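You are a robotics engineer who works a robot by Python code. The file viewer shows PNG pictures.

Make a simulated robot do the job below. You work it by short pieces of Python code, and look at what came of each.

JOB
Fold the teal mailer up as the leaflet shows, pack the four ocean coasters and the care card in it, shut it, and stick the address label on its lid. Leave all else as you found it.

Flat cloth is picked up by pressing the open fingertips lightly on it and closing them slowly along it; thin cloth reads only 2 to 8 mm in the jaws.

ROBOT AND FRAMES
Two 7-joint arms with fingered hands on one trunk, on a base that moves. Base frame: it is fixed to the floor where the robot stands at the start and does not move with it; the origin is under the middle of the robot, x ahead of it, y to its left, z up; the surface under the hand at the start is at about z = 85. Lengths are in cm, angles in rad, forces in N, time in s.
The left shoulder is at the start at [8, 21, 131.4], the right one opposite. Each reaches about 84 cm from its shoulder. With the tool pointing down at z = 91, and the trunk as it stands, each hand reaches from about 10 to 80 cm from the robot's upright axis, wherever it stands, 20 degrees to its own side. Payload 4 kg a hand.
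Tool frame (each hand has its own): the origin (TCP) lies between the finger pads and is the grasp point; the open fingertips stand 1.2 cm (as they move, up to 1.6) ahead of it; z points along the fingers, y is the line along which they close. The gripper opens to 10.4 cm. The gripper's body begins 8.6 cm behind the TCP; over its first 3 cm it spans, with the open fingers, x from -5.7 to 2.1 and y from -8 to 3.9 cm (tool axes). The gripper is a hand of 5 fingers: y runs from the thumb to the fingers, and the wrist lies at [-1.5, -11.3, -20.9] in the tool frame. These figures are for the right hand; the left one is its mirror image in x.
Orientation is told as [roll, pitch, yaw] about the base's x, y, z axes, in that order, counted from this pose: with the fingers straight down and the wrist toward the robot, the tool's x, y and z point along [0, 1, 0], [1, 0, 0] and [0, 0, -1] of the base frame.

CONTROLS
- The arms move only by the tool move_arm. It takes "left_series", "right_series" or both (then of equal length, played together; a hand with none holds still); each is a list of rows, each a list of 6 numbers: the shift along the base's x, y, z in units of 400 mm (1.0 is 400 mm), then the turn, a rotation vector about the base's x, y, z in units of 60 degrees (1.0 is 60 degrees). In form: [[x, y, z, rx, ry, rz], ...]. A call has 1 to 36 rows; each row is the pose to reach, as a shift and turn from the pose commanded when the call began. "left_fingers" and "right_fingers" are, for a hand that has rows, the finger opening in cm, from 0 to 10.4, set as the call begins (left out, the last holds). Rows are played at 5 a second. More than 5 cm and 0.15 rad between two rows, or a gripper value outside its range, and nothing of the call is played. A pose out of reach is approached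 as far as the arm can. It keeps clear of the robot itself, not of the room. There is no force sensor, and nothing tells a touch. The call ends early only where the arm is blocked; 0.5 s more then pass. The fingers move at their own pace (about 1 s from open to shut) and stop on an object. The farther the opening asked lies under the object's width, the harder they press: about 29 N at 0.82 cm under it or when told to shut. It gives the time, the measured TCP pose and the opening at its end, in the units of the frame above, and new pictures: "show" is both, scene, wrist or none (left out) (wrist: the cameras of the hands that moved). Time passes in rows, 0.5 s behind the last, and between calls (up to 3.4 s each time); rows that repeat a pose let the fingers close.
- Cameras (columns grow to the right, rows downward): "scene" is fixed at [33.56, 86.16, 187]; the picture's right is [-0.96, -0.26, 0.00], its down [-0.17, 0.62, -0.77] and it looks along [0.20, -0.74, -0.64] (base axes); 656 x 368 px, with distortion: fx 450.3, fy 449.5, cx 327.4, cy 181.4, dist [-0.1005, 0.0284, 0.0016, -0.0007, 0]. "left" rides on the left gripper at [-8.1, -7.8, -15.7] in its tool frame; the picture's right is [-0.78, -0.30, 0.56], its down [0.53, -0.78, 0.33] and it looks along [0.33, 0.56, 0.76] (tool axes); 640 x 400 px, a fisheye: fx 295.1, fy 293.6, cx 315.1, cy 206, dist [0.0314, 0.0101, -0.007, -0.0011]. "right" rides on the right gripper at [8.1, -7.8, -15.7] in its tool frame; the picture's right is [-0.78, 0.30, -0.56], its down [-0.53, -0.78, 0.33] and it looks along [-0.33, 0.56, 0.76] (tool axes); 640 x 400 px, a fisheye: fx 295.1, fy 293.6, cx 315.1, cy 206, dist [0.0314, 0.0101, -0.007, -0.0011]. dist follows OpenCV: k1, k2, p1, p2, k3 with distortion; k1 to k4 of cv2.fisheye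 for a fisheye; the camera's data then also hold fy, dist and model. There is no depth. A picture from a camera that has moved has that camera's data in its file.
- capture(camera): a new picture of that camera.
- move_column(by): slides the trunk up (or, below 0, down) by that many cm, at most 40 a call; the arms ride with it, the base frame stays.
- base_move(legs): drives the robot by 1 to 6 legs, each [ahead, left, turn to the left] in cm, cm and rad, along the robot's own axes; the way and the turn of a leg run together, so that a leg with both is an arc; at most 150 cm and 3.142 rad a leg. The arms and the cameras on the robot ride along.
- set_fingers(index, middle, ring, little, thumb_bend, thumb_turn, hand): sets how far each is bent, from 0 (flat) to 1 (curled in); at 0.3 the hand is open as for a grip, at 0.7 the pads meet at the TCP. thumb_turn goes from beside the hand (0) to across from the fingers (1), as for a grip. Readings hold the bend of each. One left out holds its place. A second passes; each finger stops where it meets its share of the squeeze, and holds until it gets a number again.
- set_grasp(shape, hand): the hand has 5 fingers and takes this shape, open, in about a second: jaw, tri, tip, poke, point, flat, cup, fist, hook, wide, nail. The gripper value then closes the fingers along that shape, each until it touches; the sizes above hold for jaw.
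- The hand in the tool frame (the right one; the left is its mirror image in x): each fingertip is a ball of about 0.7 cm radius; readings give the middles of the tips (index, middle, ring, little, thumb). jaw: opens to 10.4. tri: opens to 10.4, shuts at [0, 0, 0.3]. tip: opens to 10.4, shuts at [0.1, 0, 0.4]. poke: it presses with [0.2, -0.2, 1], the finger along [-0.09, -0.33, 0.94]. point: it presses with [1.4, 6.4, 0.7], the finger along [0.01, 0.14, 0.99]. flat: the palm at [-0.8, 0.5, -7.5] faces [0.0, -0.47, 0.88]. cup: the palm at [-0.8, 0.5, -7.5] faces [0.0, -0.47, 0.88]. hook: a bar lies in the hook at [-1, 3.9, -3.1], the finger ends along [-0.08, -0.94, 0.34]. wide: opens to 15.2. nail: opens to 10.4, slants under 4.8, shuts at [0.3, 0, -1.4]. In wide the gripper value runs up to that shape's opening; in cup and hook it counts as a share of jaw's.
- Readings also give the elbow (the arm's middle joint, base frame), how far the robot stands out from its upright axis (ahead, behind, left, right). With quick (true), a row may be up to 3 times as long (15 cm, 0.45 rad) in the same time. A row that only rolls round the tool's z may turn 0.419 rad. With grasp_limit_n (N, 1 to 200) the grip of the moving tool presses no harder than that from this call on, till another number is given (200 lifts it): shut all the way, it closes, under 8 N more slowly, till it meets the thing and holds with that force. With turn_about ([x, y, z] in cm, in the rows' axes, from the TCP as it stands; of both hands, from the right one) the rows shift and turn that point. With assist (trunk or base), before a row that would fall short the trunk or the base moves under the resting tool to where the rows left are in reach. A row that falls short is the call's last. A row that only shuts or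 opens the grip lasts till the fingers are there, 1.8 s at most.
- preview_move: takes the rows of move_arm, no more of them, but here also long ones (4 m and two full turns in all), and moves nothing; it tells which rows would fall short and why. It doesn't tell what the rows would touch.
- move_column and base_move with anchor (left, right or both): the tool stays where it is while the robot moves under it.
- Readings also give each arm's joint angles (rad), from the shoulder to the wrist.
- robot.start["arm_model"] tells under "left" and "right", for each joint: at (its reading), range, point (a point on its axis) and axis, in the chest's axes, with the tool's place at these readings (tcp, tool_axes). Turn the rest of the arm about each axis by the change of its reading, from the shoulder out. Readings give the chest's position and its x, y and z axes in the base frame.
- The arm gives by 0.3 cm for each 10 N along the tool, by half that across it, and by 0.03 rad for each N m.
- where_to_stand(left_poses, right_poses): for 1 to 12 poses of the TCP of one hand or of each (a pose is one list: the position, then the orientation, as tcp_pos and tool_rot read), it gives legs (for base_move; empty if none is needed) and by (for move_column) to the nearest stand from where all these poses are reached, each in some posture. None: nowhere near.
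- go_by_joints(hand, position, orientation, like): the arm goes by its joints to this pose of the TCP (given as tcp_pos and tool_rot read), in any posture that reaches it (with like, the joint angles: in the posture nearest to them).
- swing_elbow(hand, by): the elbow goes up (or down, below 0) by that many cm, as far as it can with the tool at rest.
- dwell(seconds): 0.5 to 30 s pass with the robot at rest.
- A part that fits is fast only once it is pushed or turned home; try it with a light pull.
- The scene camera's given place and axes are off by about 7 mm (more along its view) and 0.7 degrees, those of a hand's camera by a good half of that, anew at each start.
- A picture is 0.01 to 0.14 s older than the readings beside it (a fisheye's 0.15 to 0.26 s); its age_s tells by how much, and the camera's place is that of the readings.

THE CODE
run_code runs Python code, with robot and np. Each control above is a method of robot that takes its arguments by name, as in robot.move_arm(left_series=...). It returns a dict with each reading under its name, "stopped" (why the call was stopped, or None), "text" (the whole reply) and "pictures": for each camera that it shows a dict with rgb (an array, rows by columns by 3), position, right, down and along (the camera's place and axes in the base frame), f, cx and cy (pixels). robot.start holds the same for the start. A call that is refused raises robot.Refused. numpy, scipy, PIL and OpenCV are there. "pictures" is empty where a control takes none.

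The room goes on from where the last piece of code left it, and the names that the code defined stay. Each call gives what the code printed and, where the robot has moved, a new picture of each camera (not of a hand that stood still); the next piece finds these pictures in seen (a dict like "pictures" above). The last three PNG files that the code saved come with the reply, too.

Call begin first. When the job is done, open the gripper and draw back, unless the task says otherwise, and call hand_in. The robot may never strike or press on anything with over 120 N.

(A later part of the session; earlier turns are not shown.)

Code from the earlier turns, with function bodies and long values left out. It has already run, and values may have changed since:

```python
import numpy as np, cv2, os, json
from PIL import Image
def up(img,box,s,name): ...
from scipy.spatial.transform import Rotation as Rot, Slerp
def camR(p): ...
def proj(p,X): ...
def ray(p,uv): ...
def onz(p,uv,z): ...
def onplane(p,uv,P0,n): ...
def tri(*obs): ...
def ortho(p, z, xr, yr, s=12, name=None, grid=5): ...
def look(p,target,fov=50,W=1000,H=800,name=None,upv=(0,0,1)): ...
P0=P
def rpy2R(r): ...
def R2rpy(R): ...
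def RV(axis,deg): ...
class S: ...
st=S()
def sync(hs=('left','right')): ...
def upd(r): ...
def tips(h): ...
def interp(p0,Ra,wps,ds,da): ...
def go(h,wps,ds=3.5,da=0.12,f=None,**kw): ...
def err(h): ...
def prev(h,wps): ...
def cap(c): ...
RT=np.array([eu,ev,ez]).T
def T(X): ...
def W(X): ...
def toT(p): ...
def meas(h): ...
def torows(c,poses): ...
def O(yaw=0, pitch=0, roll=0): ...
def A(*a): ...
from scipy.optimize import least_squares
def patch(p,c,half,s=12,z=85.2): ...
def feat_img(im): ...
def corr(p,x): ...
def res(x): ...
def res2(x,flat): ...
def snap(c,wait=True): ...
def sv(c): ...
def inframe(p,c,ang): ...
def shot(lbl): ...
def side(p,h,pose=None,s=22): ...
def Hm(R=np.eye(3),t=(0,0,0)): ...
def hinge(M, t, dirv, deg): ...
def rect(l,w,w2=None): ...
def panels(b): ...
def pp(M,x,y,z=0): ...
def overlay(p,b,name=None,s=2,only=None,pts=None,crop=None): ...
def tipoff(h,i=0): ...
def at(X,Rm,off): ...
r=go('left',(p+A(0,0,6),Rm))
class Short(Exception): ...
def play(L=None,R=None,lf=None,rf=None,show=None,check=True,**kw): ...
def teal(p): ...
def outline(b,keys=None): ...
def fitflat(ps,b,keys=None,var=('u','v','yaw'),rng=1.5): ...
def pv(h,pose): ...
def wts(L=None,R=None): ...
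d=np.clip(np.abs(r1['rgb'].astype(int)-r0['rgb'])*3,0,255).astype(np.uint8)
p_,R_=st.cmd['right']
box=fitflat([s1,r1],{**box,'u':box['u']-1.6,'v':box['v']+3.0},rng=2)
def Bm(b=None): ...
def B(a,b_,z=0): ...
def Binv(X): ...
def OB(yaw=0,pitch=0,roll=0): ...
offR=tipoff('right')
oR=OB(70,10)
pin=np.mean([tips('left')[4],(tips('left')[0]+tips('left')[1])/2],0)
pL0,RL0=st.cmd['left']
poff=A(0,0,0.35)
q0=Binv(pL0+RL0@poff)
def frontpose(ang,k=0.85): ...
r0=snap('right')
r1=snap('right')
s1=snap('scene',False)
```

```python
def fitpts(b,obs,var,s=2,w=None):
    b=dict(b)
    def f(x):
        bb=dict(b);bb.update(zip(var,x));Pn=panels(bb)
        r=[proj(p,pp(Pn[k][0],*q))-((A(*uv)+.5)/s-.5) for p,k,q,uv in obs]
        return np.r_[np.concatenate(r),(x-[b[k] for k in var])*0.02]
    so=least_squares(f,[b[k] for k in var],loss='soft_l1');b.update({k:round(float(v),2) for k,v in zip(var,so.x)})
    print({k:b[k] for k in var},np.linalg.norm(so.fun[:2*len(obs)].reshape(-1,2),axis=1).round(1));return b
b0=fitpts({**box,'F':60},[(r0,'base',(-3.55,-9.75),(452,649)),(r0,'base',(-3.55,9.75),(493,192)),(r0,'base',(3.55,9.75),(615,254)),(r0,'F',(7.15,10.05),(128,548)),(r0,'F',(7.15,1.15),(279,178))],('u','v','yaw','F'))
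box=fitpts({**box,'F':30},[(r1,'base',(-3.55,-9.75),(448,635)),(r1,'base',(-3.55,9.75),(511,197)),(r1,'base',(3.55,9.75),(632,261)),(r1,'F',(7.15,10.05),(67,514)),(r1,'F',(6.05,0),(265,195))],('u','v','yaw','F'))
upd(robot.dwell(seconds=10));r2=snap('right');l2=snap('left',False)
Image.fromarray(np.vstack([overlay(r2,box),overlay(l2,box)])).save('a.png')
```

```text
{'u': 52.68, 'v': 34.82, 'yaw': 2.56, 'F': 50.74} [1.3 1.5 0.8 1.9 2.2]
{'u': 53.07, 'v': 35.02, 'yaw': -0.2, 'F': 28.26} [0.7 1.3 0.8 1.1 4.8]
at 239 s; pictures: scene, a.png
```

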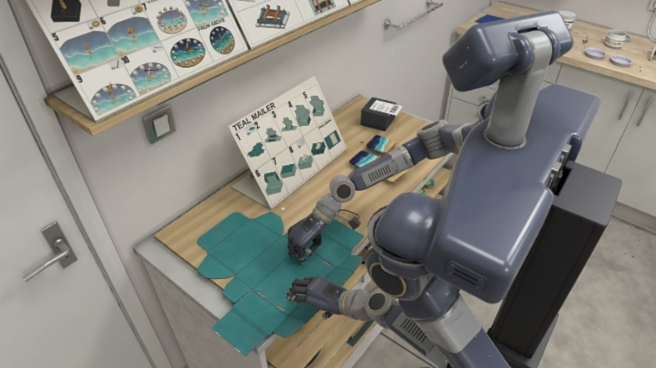

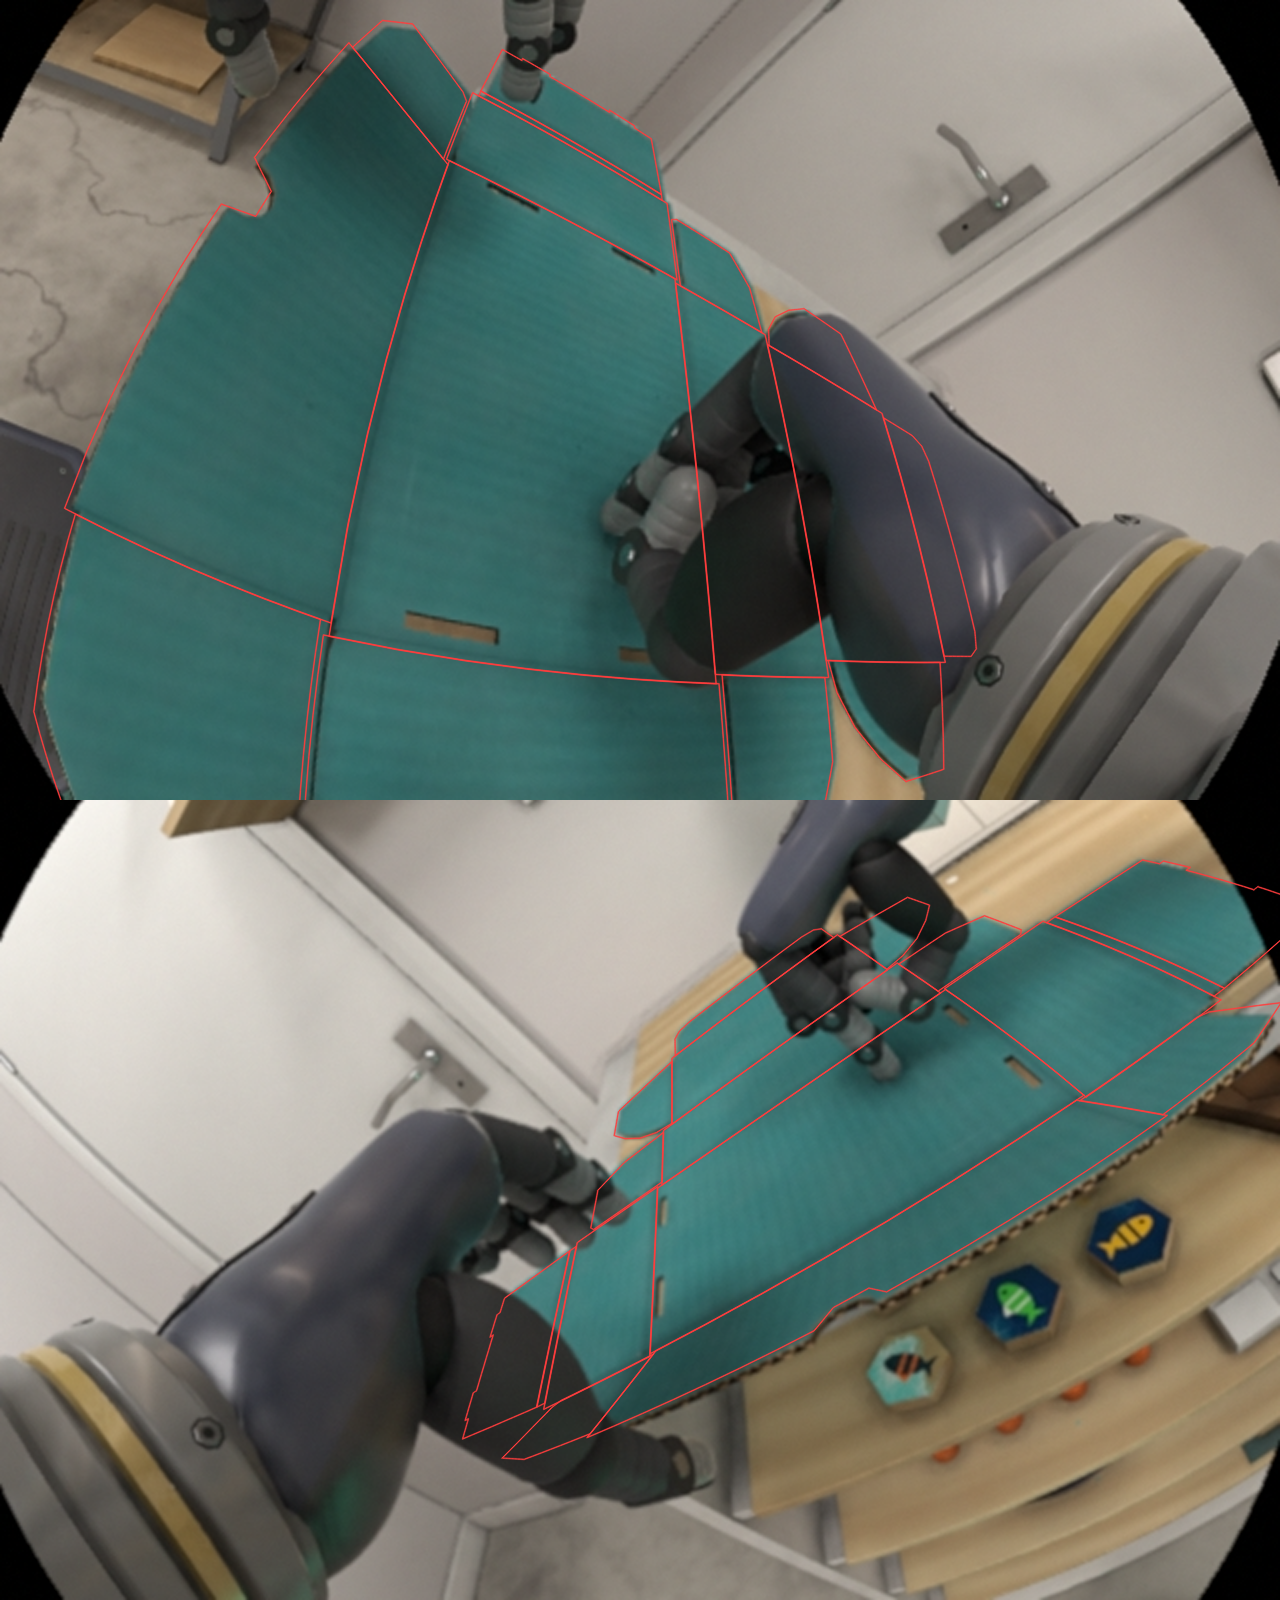

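```python
box['F']=26
MF=panels(box)['F'][0]
oL=OB(0,56)
go('left',at(pp(MF,5.3,-5.5,-0.1),oL,poff),ds=1.5)
play(L=[st.cmd['left']]*3,lf=0,grasp_limit_n=28);print(st.r['left_gripper_width'],[Binv(t) for t in tips('left')])
p_,R_=st.cmd['right'];go('right',(p_+A(0,0,10),R_));go('right',(A(56,17,103),O(45,10)))
p_,R_=st.cmd['left']
go('left',(p_+A(0.2,7,0),RV((0,0,1),6)@R_),ds=0.5)
r1=snap('right');l1=snap('left',False)
box=fitflat([r1],{**box,'v':box['v']+7.5,'u':box['u']+.5,'yaw':4},rng=2.5,keys=('KL','KR','R2','L2','WL','U'))
Image.fromarray(np.vstack([overlay(r1,box),overlay(l1,box)])).save('a.png')
```

```text
0.01 [array([-11.08,   4.84,   2.55]), array([-11.13,   6.47,   2.67]), array([-11.43,   8.15,   2.71]), array([-12.48,   9.8 ,   3.44]), array([-11.98,   5.41,   1.65])]
{'u': 53.99, 'v': 42.55, 'yaw': 6.43} 32 0.05
at 251 s; pictures: scene, right, left, a.png
```

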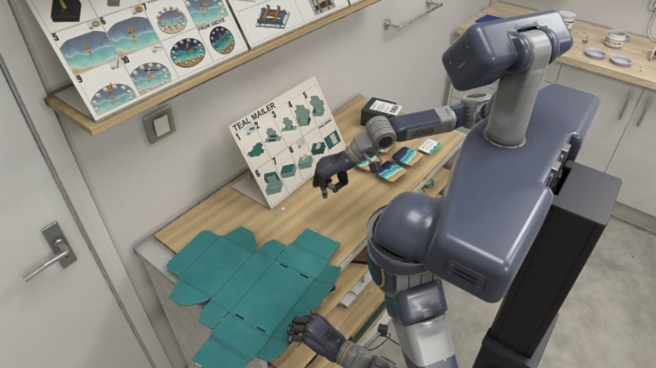

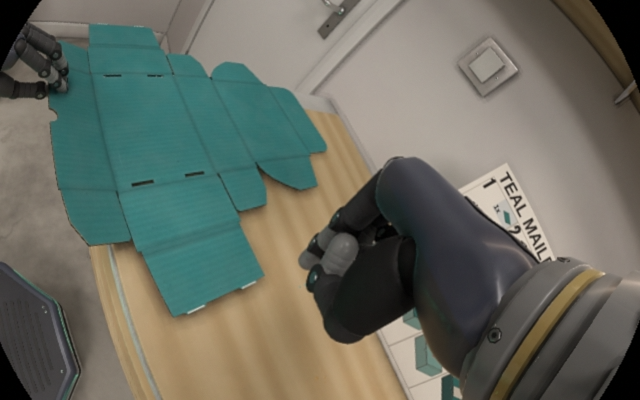

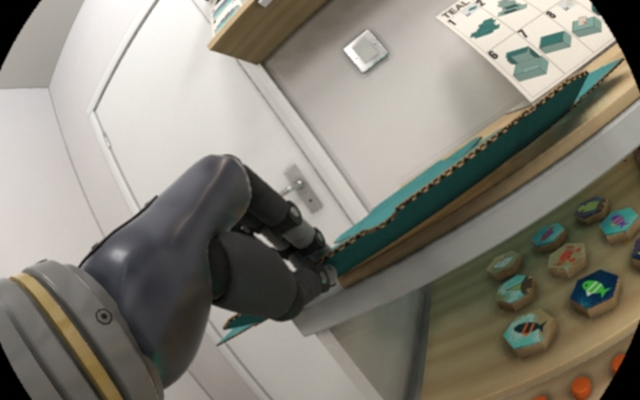

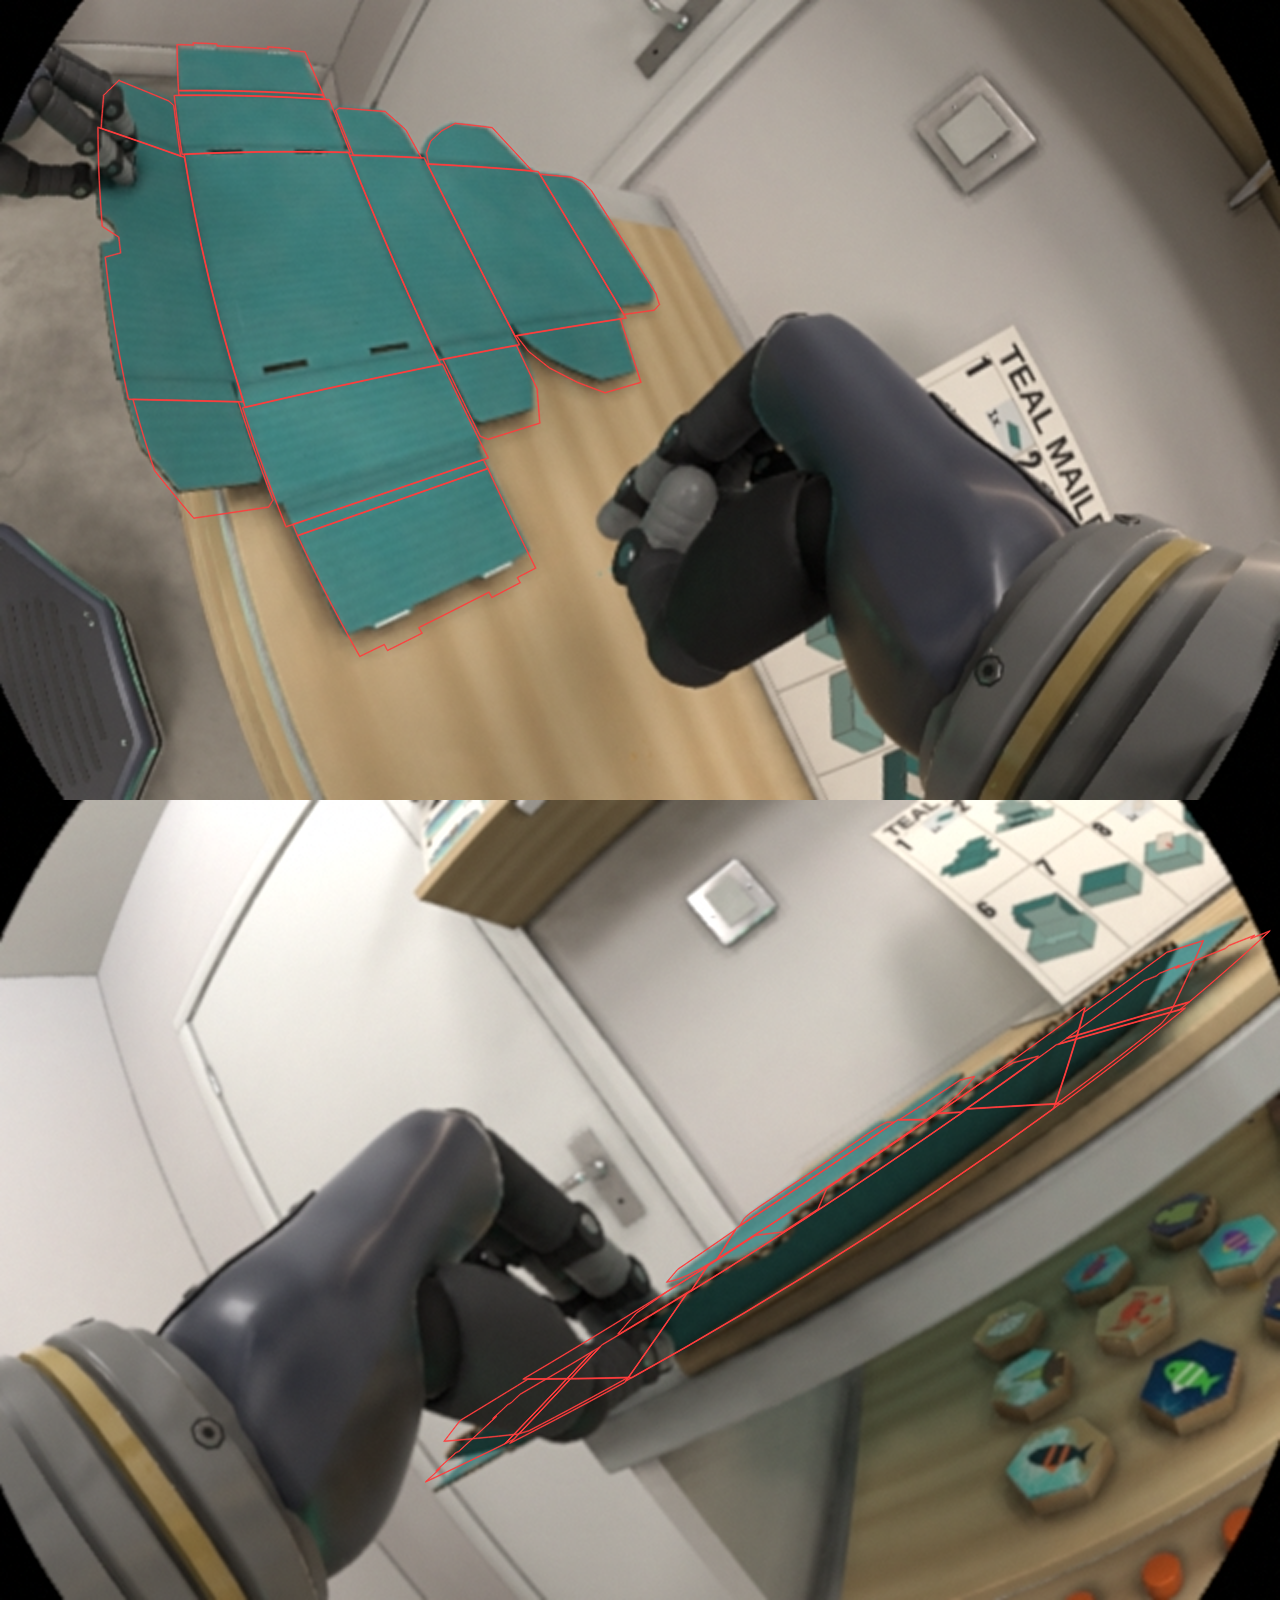

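```python
play(L=[st.cmd['left']]*3,lf=2,grasp_limit_n=200)
p_,R_=st.cmd['left']
go('left',(p_-R_[:,2]*5,R_),ds=1.5,f=5)
go('left',[(A(36,50,98),O(0,30)),(A(45,55,110),O(-10,0))])
go('right',(A(48,15,112),O(30,10)))
r=upd(robot.base_move(legs=[[3,16,0]]));print(T(A(*r['robot x, y, heading'][:2],0)),r['robot x, y, heading'])
r=upd(robot.move_column(by=-8));sync();print(st.cmd['left'][0],st.cmd['right'][0])
r1=snap('right');l1=snap('left',False)
box=fitflat([r1,l1],box,rng=1.5,keys=('KL','KR','R2','L2','WL','U'))
Image.fromarray(np.vstack([overlay(r1,box),overlay(l1,box)])).save('a.png')
```

```text
Traceback (most recent call last):
  File "code38", line 5, in <module>
    go('left',[(A(36,50,98),O(0,30)),(A(45,55,110),O(-10,0))])
    ~~^^^^^^^^^^^^^^^^^^^^^^^^^^^^^^^^^^^^^^^^^^^^^^^^^^^^^^^^
  File "code4", line 52, in go
    r=play(L=s,lf=f,**kw) if h=='left' else play(R=s,rf=f,**kw)
      ~~~~^^^^^^^^^^^^^^^
  File "code23", line 13, in play
    if 'fall short' in t: raise Short(t)
                          ^^^^^^^^^^^^^^
Short: left hand would fall short: row 4, 9 (row 4: joint 2 at its end (1 is at the shoulder); short by 0.6 cm and 0.035 rad; another posture of the arm reaches the last pose; with assist the robot looks for a place from which the rows are in reach)
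left fingertips at the last pose, as now bent (base frame): [[65.2, 31.2, 109.7], [66.1, 32.6, 109.7], [67.1, 34.0, 110.1], [68.0, 35.1, 111.3], [60.1, 35.2, 109.8]]
at 254 s; pictures: scene, left
```

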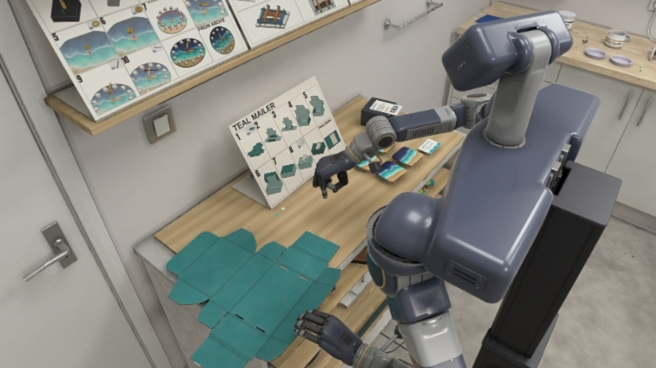

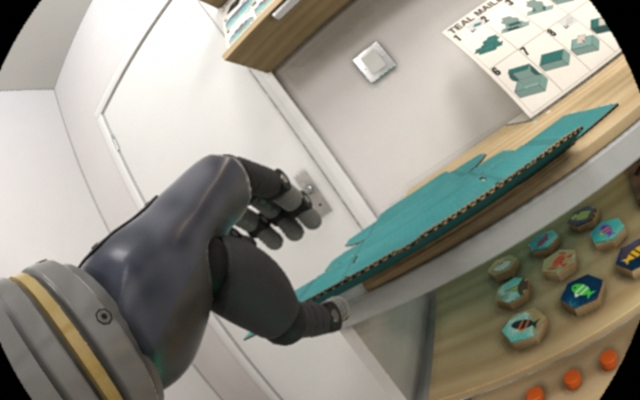

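```python
AM=robot.start['arm_model']
def chest():
    return Hm(RT.T@np.array(st.r['chest axes']).T.T if False else RT.T@np.array(st.r['chest axes']),T(st.r['chest position']))
print(st.r['chest axes'],st.r['left_joint angles'],T(st.r['left_elbow']))
def fk(h,q,C=None):
    m=AM[h];M=np.eye(4) if C is None else C.copy();pts=[]
    for i in range(7):
        p=A(*m['point'][i]);pts.append((M@np.r_[p,1])[:3])
        Rr=Rot.from_rotvec(A(*m['axis'][i])*(q[i]-m['at'][i])).as_matrix()
        M=M@Hm(Rr,p-Rr@p)
    Mt=M@Hm(np.array(m['tool_axes']).T,m['tcp'])
    return Mt[:3,3],Mt[:3,:3],np.array(pts)
for h in ('left','right'):
    p,Rm,pts=fk(h,st.r[h+'_joint angles'],chest());print(h,p,meas(h)[0],np.degrees(Rot.from_matrix(Rm@meas(h)[1].T).magnitude()));print(pts)
```

```text
[[0.924, -0.3823, -0.0012], [0.3823, 0.924, 0.0002], [0.001, -0.0006, 1.0]] [-0.559, -0.876, -0.084, 1.644, 0.815, 1.091, -0.578] [ -3.77  60.14 114.27]
left [14.2  61.02 91.78] [37.5  47.17 91.7 ] 44.974219808813764
[[ -0.57  46.33 138.84]
 [ -0.55  46.33 131.84]
 [ -7.28  44.78 126.05]
 [-24.23  41.   114.09]
 [-16.16  42.08 108.62]
 [ -1.98  43.65  94.04]
 [  2.45  49.06  94.41]]
right [ 48.68  52.98 103.17] [ 56.21  17.15 102.95] 44.852961233326745
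[[ 29.22  16.72 138.85]
 [ 29.24  16.74 131.85]
 [ 37.52  14.93 128.82]
 [ 56.52   8.77 122.05]
 [ 53.17  17.97 122.46]
 [ 49.95  38.11 121.77]
 [ 50.02  43.24 117.01]]
at 254 s; pictures: none, as the robot has not moved
```

```python
def chest(): return Hm(RT.T@np.array(st.r['chest axes']).T,T(st.r['chest position']))
for h in ('left','right'):
    p,Rm,pts=fk(h,st.r[h+'_joint angles'],chest());print(h,p,meas(h)[0],np.degrees(Rot.from_matrix(Rm@meas(h)[1].T).magnitude()));print(pts[[1,3,5]])
def ik(h,pose,q0=None,C=None,qref=None,w=0.3):
    C=chest() if C is None else C
    rg=np.array(AM[h]['range']);q0=np.clip(np.array(q0 if q0 is not None else st.r[h+'_joint angles']),rg[:,0]+.02,rg[:,1]-.02)
    qref=q0 if qref is None else np.array(qref)
    def f(q):
        p,Rm,_=fk(h,q,C);return np.r_[(p-pose[0])*3,Rot.from_matrix(Rm@pose[1].T).as_rotvec()*60,(q-qref)*w]
    s=least_squares(f,q0,bounds=(rg[:,0]+.01,rg[:,1]-.01),max_nfev=60)
    return s.x,np.linalg.norm(s.fun[:6]),fk(h,s.x,C)[2]
QN=A(0.8,0.9,-1.0,1.7,0.8,-1.2,0.2)
q,e,pts=ik('left',(A(38,50,100),O(-10,40)),QN);print(q,e,pts[3])
print(tips('left'))
```

```text
left [37.25 47.07 91.73] [37.5  47.17 91.7 ] 0.11832662620971493
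[[ 16.52  47.07 131.83]
 [ -4.04  60.04 114.15]
 [ 13.53  46.21  94.05]]
right [ 55.98  17.01 103.06] [ 56.21  17.15 102.95] 0.2216237840610365
[[ 16.69   5.07 131.82]
 [ 30.35 -19.84 121.96]
 [ 46.42   5.57 121.67]]
[ 1.23 -0.76  0.13  2.17  1.44 -1.48 -1.71] 0.00842287812234532 [  9.43  26.21 111.38]
[[39.7  46.78 94.1 ]
 [39.5  48.51 94.14]
 [39.03 50.1  94.44]
 [37.99 51.4  95.2 ]
 [35.94 46.93 88.77]]
at 254 s; pictures: none, as the robot has not moved
```

```python
def gj(h,pose,like=None):
    a=dict(hand=h,position=list(map(float,W(pose[0]))),orientation=list(map(float,R2rpy(RT@pose[1]))))
    if like is not None:a['like']=list(map(float,like))
    r=upd(robot.go_by_joints(**a));st.cmd[h]=(np.array(pose[0],float),pose[1]);e=err(h)
    print('gj',e,st.r[h+'_joint angles'],T(st.r[h+'_elbow']))
    if np.linalg.norm(e[0])>0.8: sync([h])
p_,R_=st.cmd['left']
go('left',(p_+A(-3,0,0),R_))
print(pv('left',(A(36,48,108),R_)))
go('left',[(p_+A(-3,0,8),R_),(A(38,48,108),R_)])
q,e,pts=ik('left',(A(48,55,112),O(-20,10)),QN);print(q,e,pts[3])
gj('left',(A(48,55,112),O(-20,10)),q)
go('right',(A(50,15,112),O(30,10)))
r=upd(robot.base_move(legs=[[3,16,0]]));print(T(A(*r['robot x, y, heading'][:2],0)),r['robot x, y, heading'])
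r=upd(robot.move_column(by=-8));sync();print(st.cmd['left'][0],st.cmd['right'][0])
r1=snap('right');l1=snap('left',False)
box=fitflat([r1,l1],box,rng=1.5,keys=('KL','KR','R2','L2','WL','U'))
Image.fromarray(np.vstack([overlay(r1,box),overlay(l1,box)])).save('a.png')
```

```text
every row is in reach
[ 1.51  0.64 -0.98  2.23  1.05 -1.62 -0.18] 0.002918353715158094 [ 15.93  64.32 107.23]
Traceback (most recent call last):
  File "code41", line 13, in <module>
    gj('left',(A(48,55,112),O(-20,10)),q)
    ~~^^^^^^^^^^^^^^^^^^^^^^^^^^^^^^^^^^^
  File "code41", line 5, in gj
    r=upd(robot.go_by_joints(**a));st.cmd[h]=(np.array(pose[0],float),pose[1]);e=err(h)
          ~~~~~~~~~~~~~~~~~~^^^^^
Refused: it found no way there; nothing moved
at 257 s; pictures: scene, left
```

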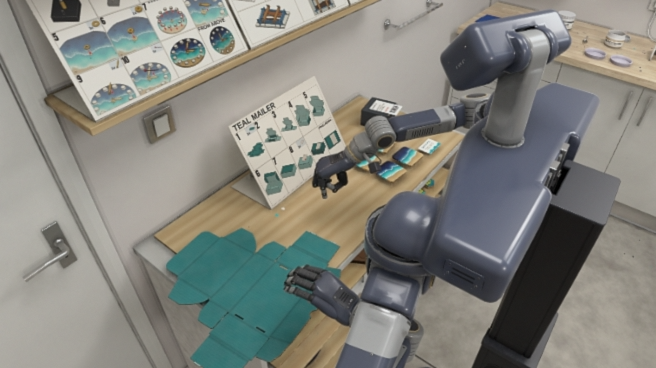

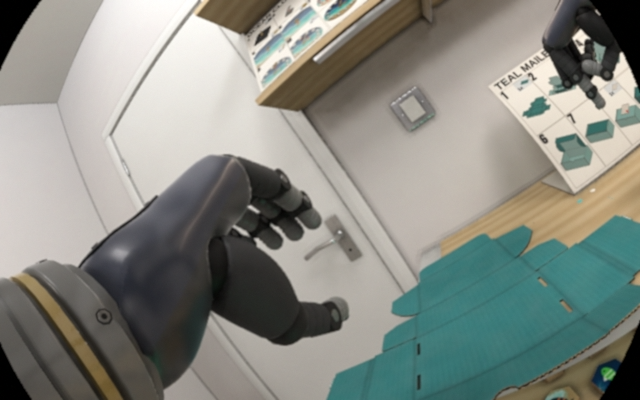

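```python
qc=A(*st.r['left_joint angles']);print(qc,T(st.r['left_elbow']))
for name,path in (('direct',[qc,q]),('via',[qc,A(-0.3,0,0.3,2.0,0.6,0.2,-0.4),A(0.3,0.4,-0.2,2.1,0.6,-0.8,0),q])):
    print(name)
    for a_,b_ in zip(path[:-1],path[1:]):
        for s in np.linspace(0,1,5):
            p,Rm,pts=fk('left',a_+(b_-a_)*s,chest());print(p,np.degrees(R2rpy(Rm)),pts[3])
```

```text
[-1.34 -1.16 -0.12  2.27  1.39  1.56 -1.11] [ 10.3   74.78 121.86]
direct
[ 37.95  48.09 108.08] [ -0.3  -55.64   5.91] [ 10.21  74.81 121.84]
[ 42.5  31.2 111.7] [-54.09 -40.8   33.79] [ -0.05  60.   110.47]
[ 50.38  26.09 126.85] [-83.34 -53.65  37.85] [  7.21  47.43 103.42]
[ 54.07  31.47 126.28] [-24.73 -61.66 -22.7 ] [ 18.59  51.25 102.23]
[ 48.  55. 112.] [ -0. -10. -20.] [ 15.93  64.32 107.23]
via
[ 37.95  48.09 108.08] [ -0.3  -55.64   5.91] [ 10.21  74.81 121.84]
[ 42.59  40.96 111.98] [-35.98 -63.18  31.42] [  5.12  68.55 114.17]
[ 48.62  38.05 117.54] [-65.35 -68.95  55.84] [  4.08  60.3  107.97]
[ 55.66  40.06 122.64] [-82.78 -74.02  74.46] [  7.55  52.43 103.78]
[ 62.45  47.94 126.87] [-80.2  -77.19  79.31] [ 14.65  47.24 101.96]
[ 62.45  47.94 126.87] [-80.2  -77.19  79.31] [ 14.65  47.24 101.96]
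[ 64.06  45.37 128.33] [-67.09 -73.57  57.83] [ 17.62  46.75 101.91]
[ 64.85  43.17 129.6 ] [-55.48 -70.07  38.96] [ 20.65  47.16 102.16]
[ 64.91  41.58 130.14] [-43.34 -65.53  21.38] [ 23.5   48.46 102.71]
[ 64.35  40.86 129.56] [-32.24 -58.82   7.28] [ 25.95  50.58 103.56]
[ 64.35  40.86 129.56] [-32.24 -58.82   7.28] [ 25.95  50.58 103.56]
[ 62.67  43.84 126.87] [-16.96 -51.85  -6.4 ] [ 25.79  54.53 104.26]
[ 59.72  47.3  122.64] [ -6.43 -40.7  -15.01] [ 24.03  58.55 105.1 ]
[ 54.98  51.21 117.38] [ -1.03 -26.33 -18.85] [ 20.67  62.02 106.09]
[ 48.  55. 112.] [ -0. -10. -20.] [ 15.93  64.32 107.23]
at 257 s; pictures: none, as the robot has not moved
```

```python
go('right',(A(50,5,112),O(20,10)))
for qq in (A(-0.8,-0.58,0.1,2.13,1.0,0.9,-0.75),A(-0.3,0,0.3,2.0,0.6,0.2,-0.4),A(0.3,0.4,-0.2,2.1,0.6,-0.8,0),A(0.9,0.52,-0.6,2.16,0.8,-1.2,-0.1),q):
    p,Rm,_=fk('left',qq,chest());gj('left',(p,Rm),qq)
```

```text
Traceback (most recent call last):
  File "code43", line 4, in <module>
    p,Rm,_=fk('left',qq,chest());gj('left',(p,Rm),qq)
                                 ~~^^^^^^^^^^^^^^^^^^
  File "code41", line 5, in gj
    r=upd(robot.go_by_joints(**a));st.cmd[h]=(np.array(pose[0],float),pose[1]);e=err(h)
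          ~~~~~~~~~~~~~~~~~~^^^^^
Refused: it found no way there; nothing moved
at 258 s; pictures: scene, right
```

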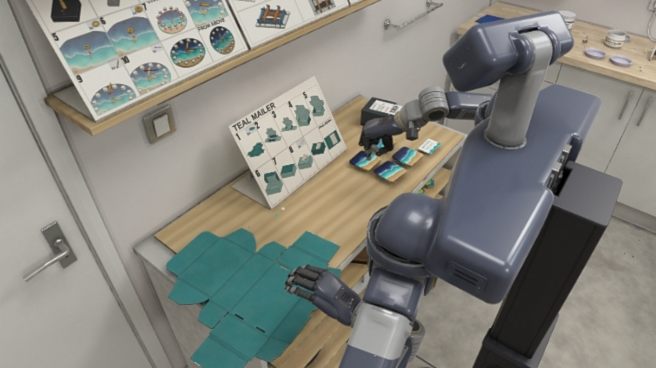

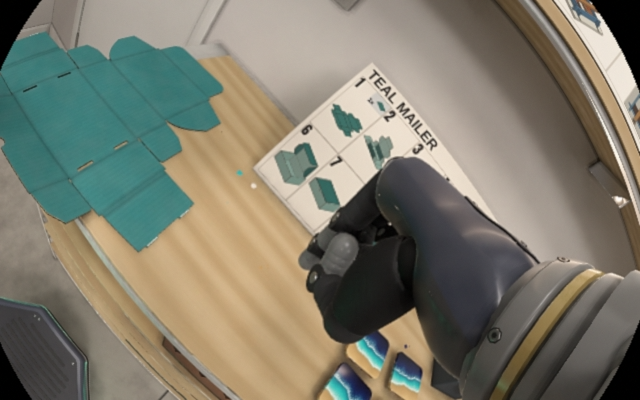

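```python
p_,R_=st.cmd['left']
for tg in ((50,48,108),(60,48,112)):
    print(pv('left',(A(*tg),R_)));go('left',(A(*tg),R_));print(st.r['left_joint angles'],T(st.r['left_elbow']))
try: gj('left',(A(48,55,112),O(-20,10)),q)
except robot.Refused as ex: print(ex)
```

```text
every row is in reach
[-1.415, -0.981, 0.468, 2.21, 1.796, 1.159, -1.253] [ 12.09  72.87 116.56]
every row is in reach
[-1.606, -0.771, 1.028, 2.114, 2.201, 0.876, -1.609] [ 15.57  69.09 111.23]
it found no way there; nothing moved
at 261 s; pictures: scene, left
```

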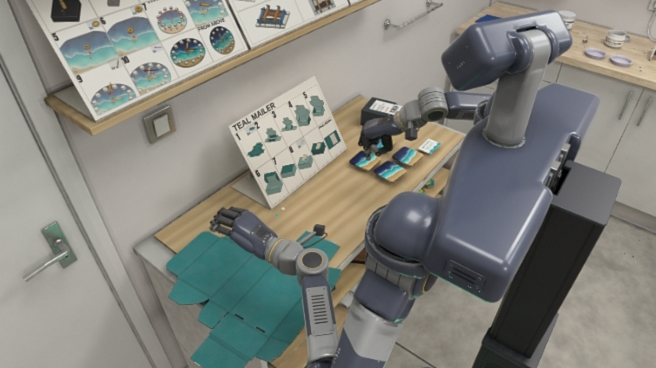

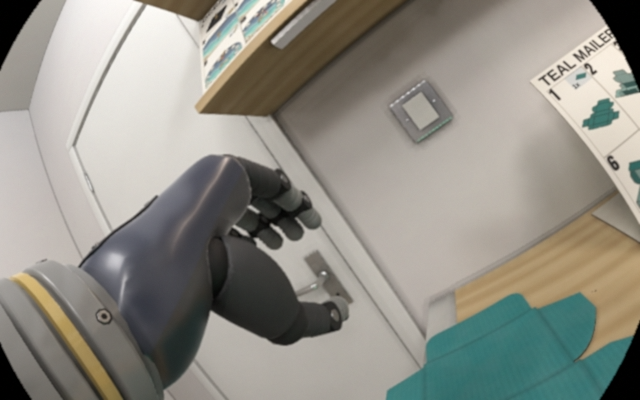

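```python
qc=A(*st.r['left_joint angles'])
path=[A(-1.5,-0.4,1.3,2.0,2.0,0.4,-1.6),A(-1.2,-0.05,1.2,1.95,1.6,0.0,-1.3),A(-0.4,0.05,0.4,1.95,1.2,-0.3,-0.9),A(0.4,0.2,-0.35,2.0,1.0,-0.6,-0.6),A(1.0,0.5,-0.7,2.1,1.0,-1.1,-0.3),q]
for qq in path:
    p,Rm,pts=fk('left',qq,chest());print(p,np.degrees(R2rpy(Rm)),pts[3])
for qq in path:
    p,Rm,pts=fk('left',qq,chest())
    if p[0]>74 or p[2]<105: print('skip');break
    try: gj('left',(p,Rm),qq)
    except robot.Refused as ex: print(ex);break
```

```text
[ 63.72  48.81 117.8 ] [-16.03 -67.14  17.44] [ 13.73  59.09 104.57]
[ 64.44  45.34 120.  ] [-41.28 -69.49  33.46] [ 14.02  48.48 102.06]
[ 64.28  38.21 120.28] [-32.4  -67.79  10.44] [ 15.95  46.51 101.93]
[ 63.8   37.15 122.55] [-15.41 -63.58 -14.01] [ 20.08  49.35 102.21]
[ 60.06  45.68 121.6 ] [ -1.88 -43.63 -25.64] [ 22.48  58.8  104.93]
[ 47.91  54.85 112.05] [  0.03 -10.04 -20.01] [ 15.85  64.18 107.26]
gj (array([-0.06,  0.07,  0.05]), array([-0.22,  0.1 ,  0.19])) [-1.855, -1.054, 1.117, 2.016, 2.091, 1.038, -1.136] [ 22.12  73.15 117.75]
it found no way there; nothing moved
at 262 s; pictures: scene, left
```

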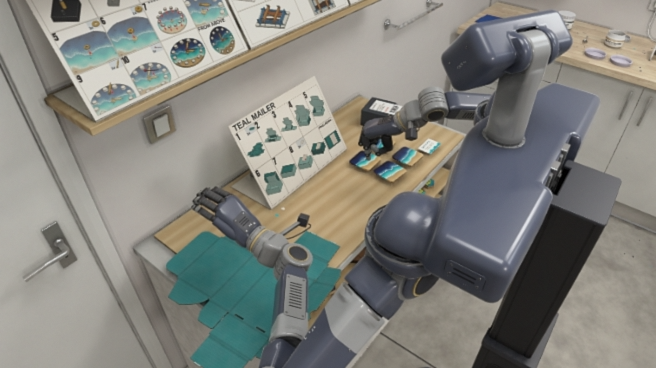

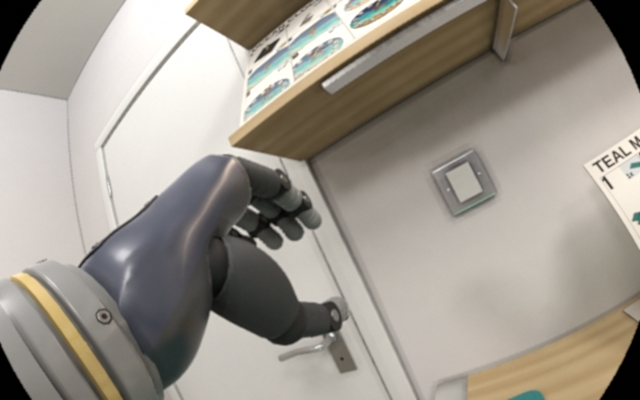

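```python
r=upd(robot.swing_elbow(hand='left',by=-16));print(r['text'][:200]);print(st.r['left_joint angles'],T(st.r['left_elbow']))
for tgt,lk in (((A(60,45.7,121),O(-25,43)),path[4]),((A(48,55,112),O(-20,10)),q),((A(60,55,112),O(-10,30)),QN)):
    try: gj('left',tgt,lk);break
    except robot.Refused as ex: print(ex)
```

```text
time_s: 264.3
left_tcp_pos: [77.59, 20.44, 117.79]
left_tool_rot: [-0.285, -1.172, -0.08]
left_gripper_width: 4.95
left_shape: jaw
left_bend: [0.51, 0.51, 0.51, 0.51, 0.51, 1.0]
left_fingertips: [[-0.
[-1.077, -0.134, 1.063, 2.012, 2.375, 0.176, -2.18] [ 12.61  50.97 101.94]
gj (array([0.04, 0.13, 0.01]), array([ 0.15,  0.02, -0.2 ])) [1.059, 0.504, -0.789, 2.136, 0.939, -1.079, -0.255] [ 21.96  59.36 104.75]
at 269 s; pictures: scene, left
```

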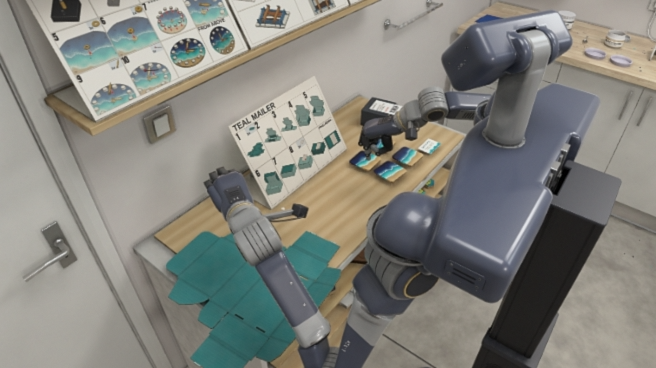

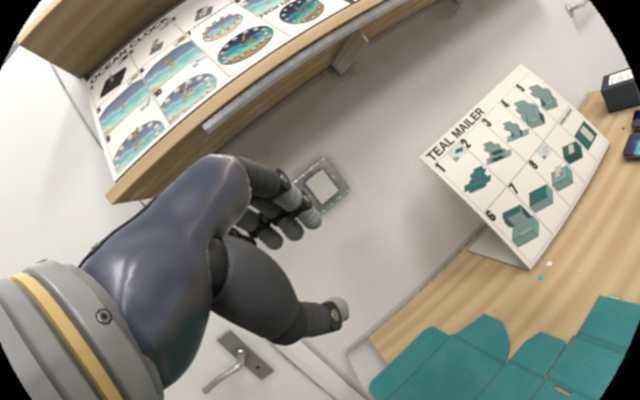

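```python
go('left',(A(52,48,112),O(-20,5)))
go('right',(A(52,5,112),O(30,10)))
r=upd(robot.base_move(legs=[[2,16,0]]));print(T(A(*r['robot x, y, heading'][:2],0)),r['robot x, y, heading'])
r=upd(robot.move_column(by=-8));sync();print(st.cmd['left'][0],st.cmd['right'][0])
r1=snap('right');l1=snap('left',False)
box=fitflat([r1,l1],box,rng=1.5,keys=('KL','KR','R2','L2','WL','U'))
Image.fromarray(np.vstack([overlay(r1,box),overlay(l1,box)])).save('a.png')
print(st.r['left_joint angles'],T(st.r['left_elbow']),st.r['right_joint angles'],T(st.r['right_elbow']))
```

```text
[10.75 42.17  0.  ] [26.19, 34.76, -0.386]
[ 53.89  63.98 104.21] [ 54.04  21.26 104.03]
{'u': 53.75, 'v': 43.2, 'yaw': 5.56} 70 0.06
[1.044, 0.707, -0.899, 2.18, 0.81, -1.71, 0.096] [ 26.44  79.93 100.31] [1.449, 1.41, -1.536, 2.168, 1.276, -0.887, 0.246] [ 20.92  -8.59 118.72]
at 275 s; pictures: scene, right, left, a.png
```

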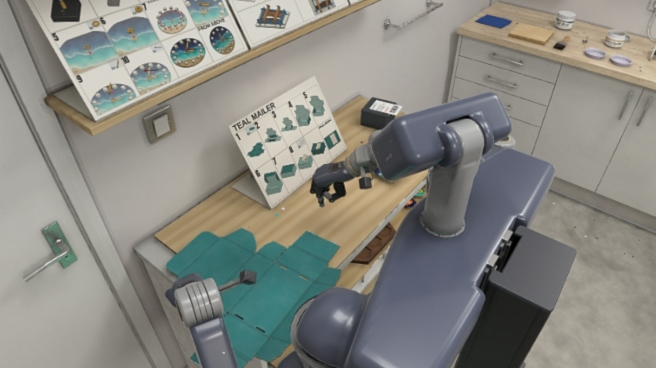

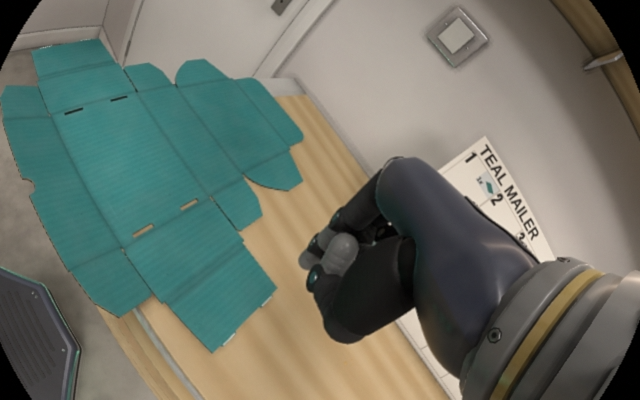

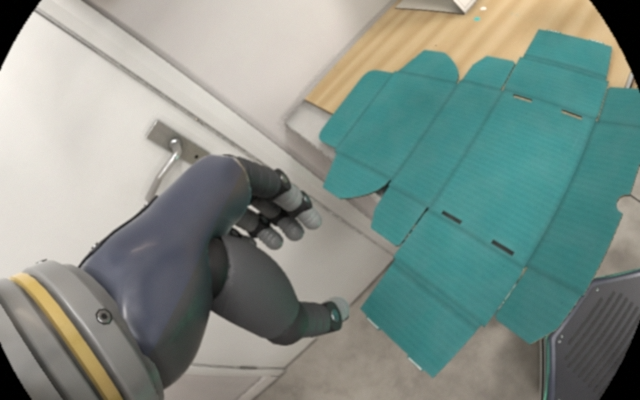

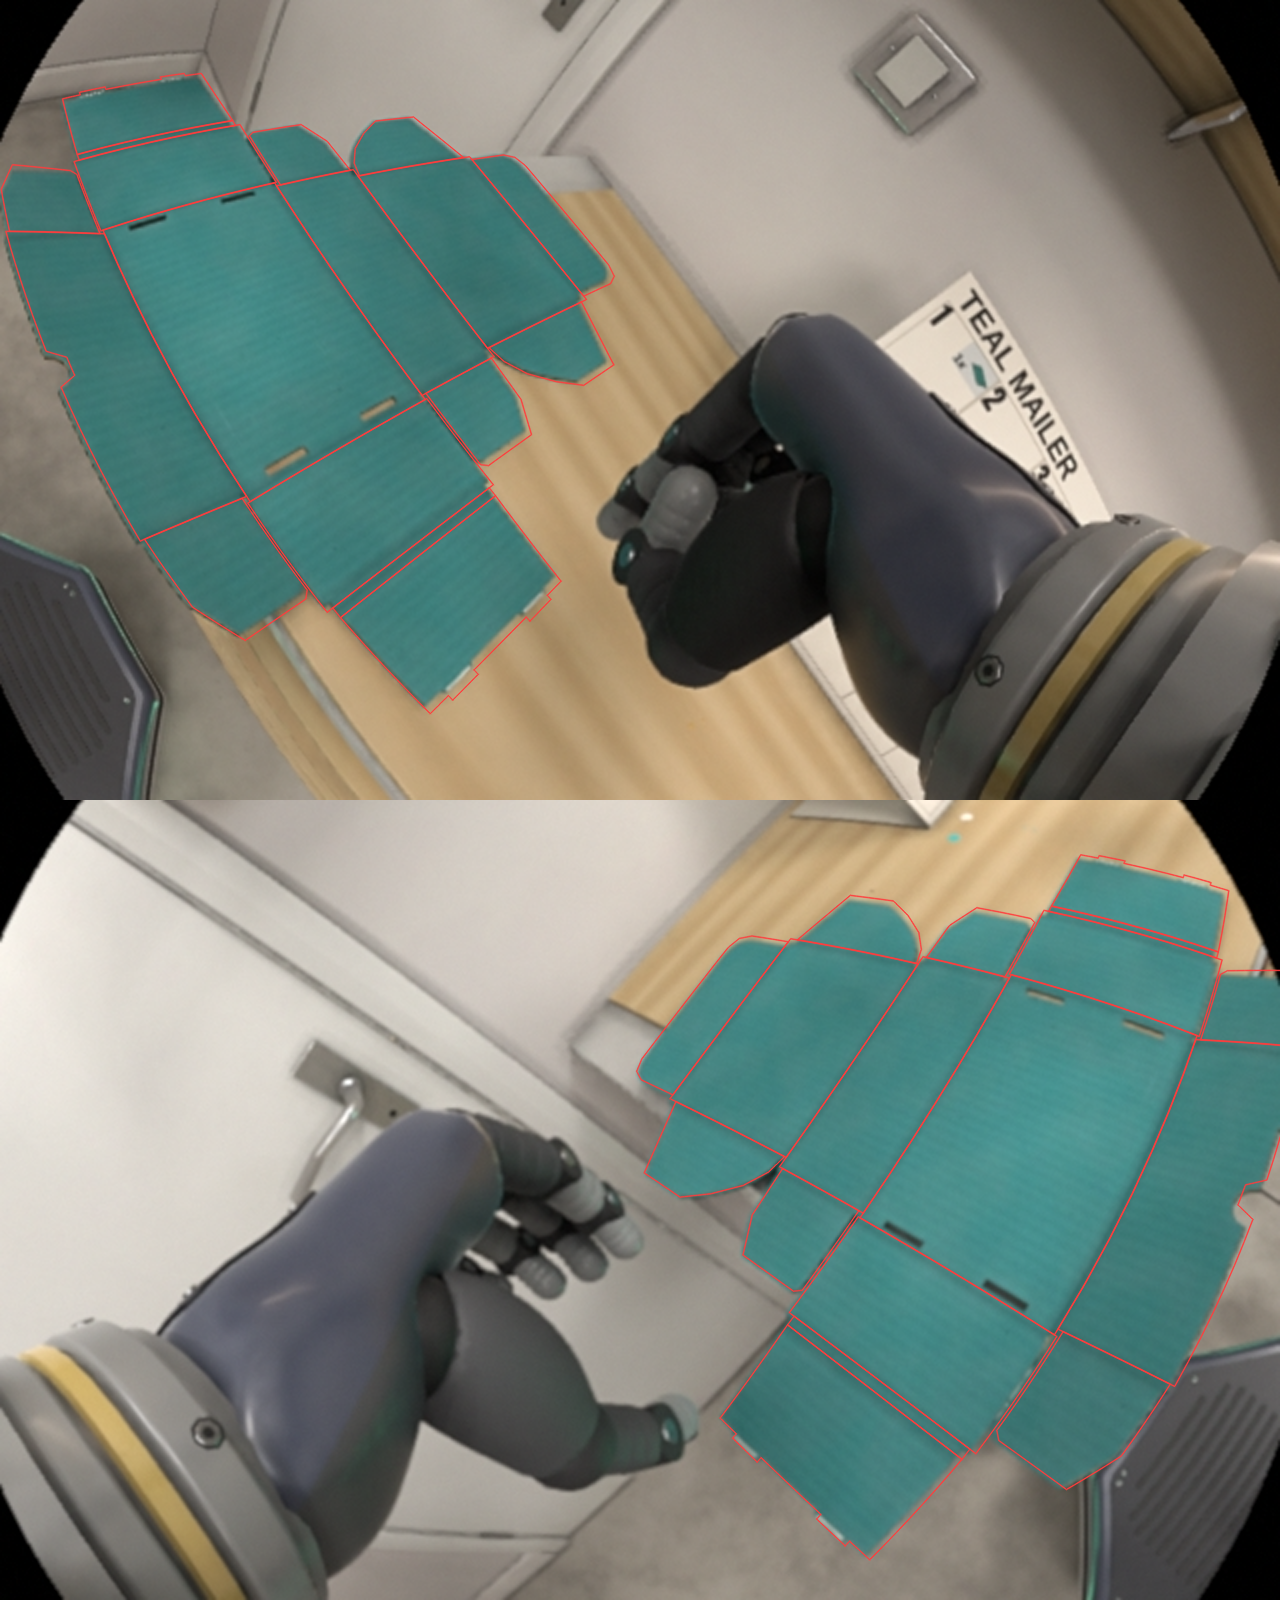

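```python
from matplotlib.path import Path as MPath
```

```text
Traceback (most recent call last):
  File "code48", line 2, in <module>
    from matplotlib.path import Path as MPath
ModuleNotFoundError: No module named 'matplotlib'
at 275 s; pictures: none, as the robot has not moved
```

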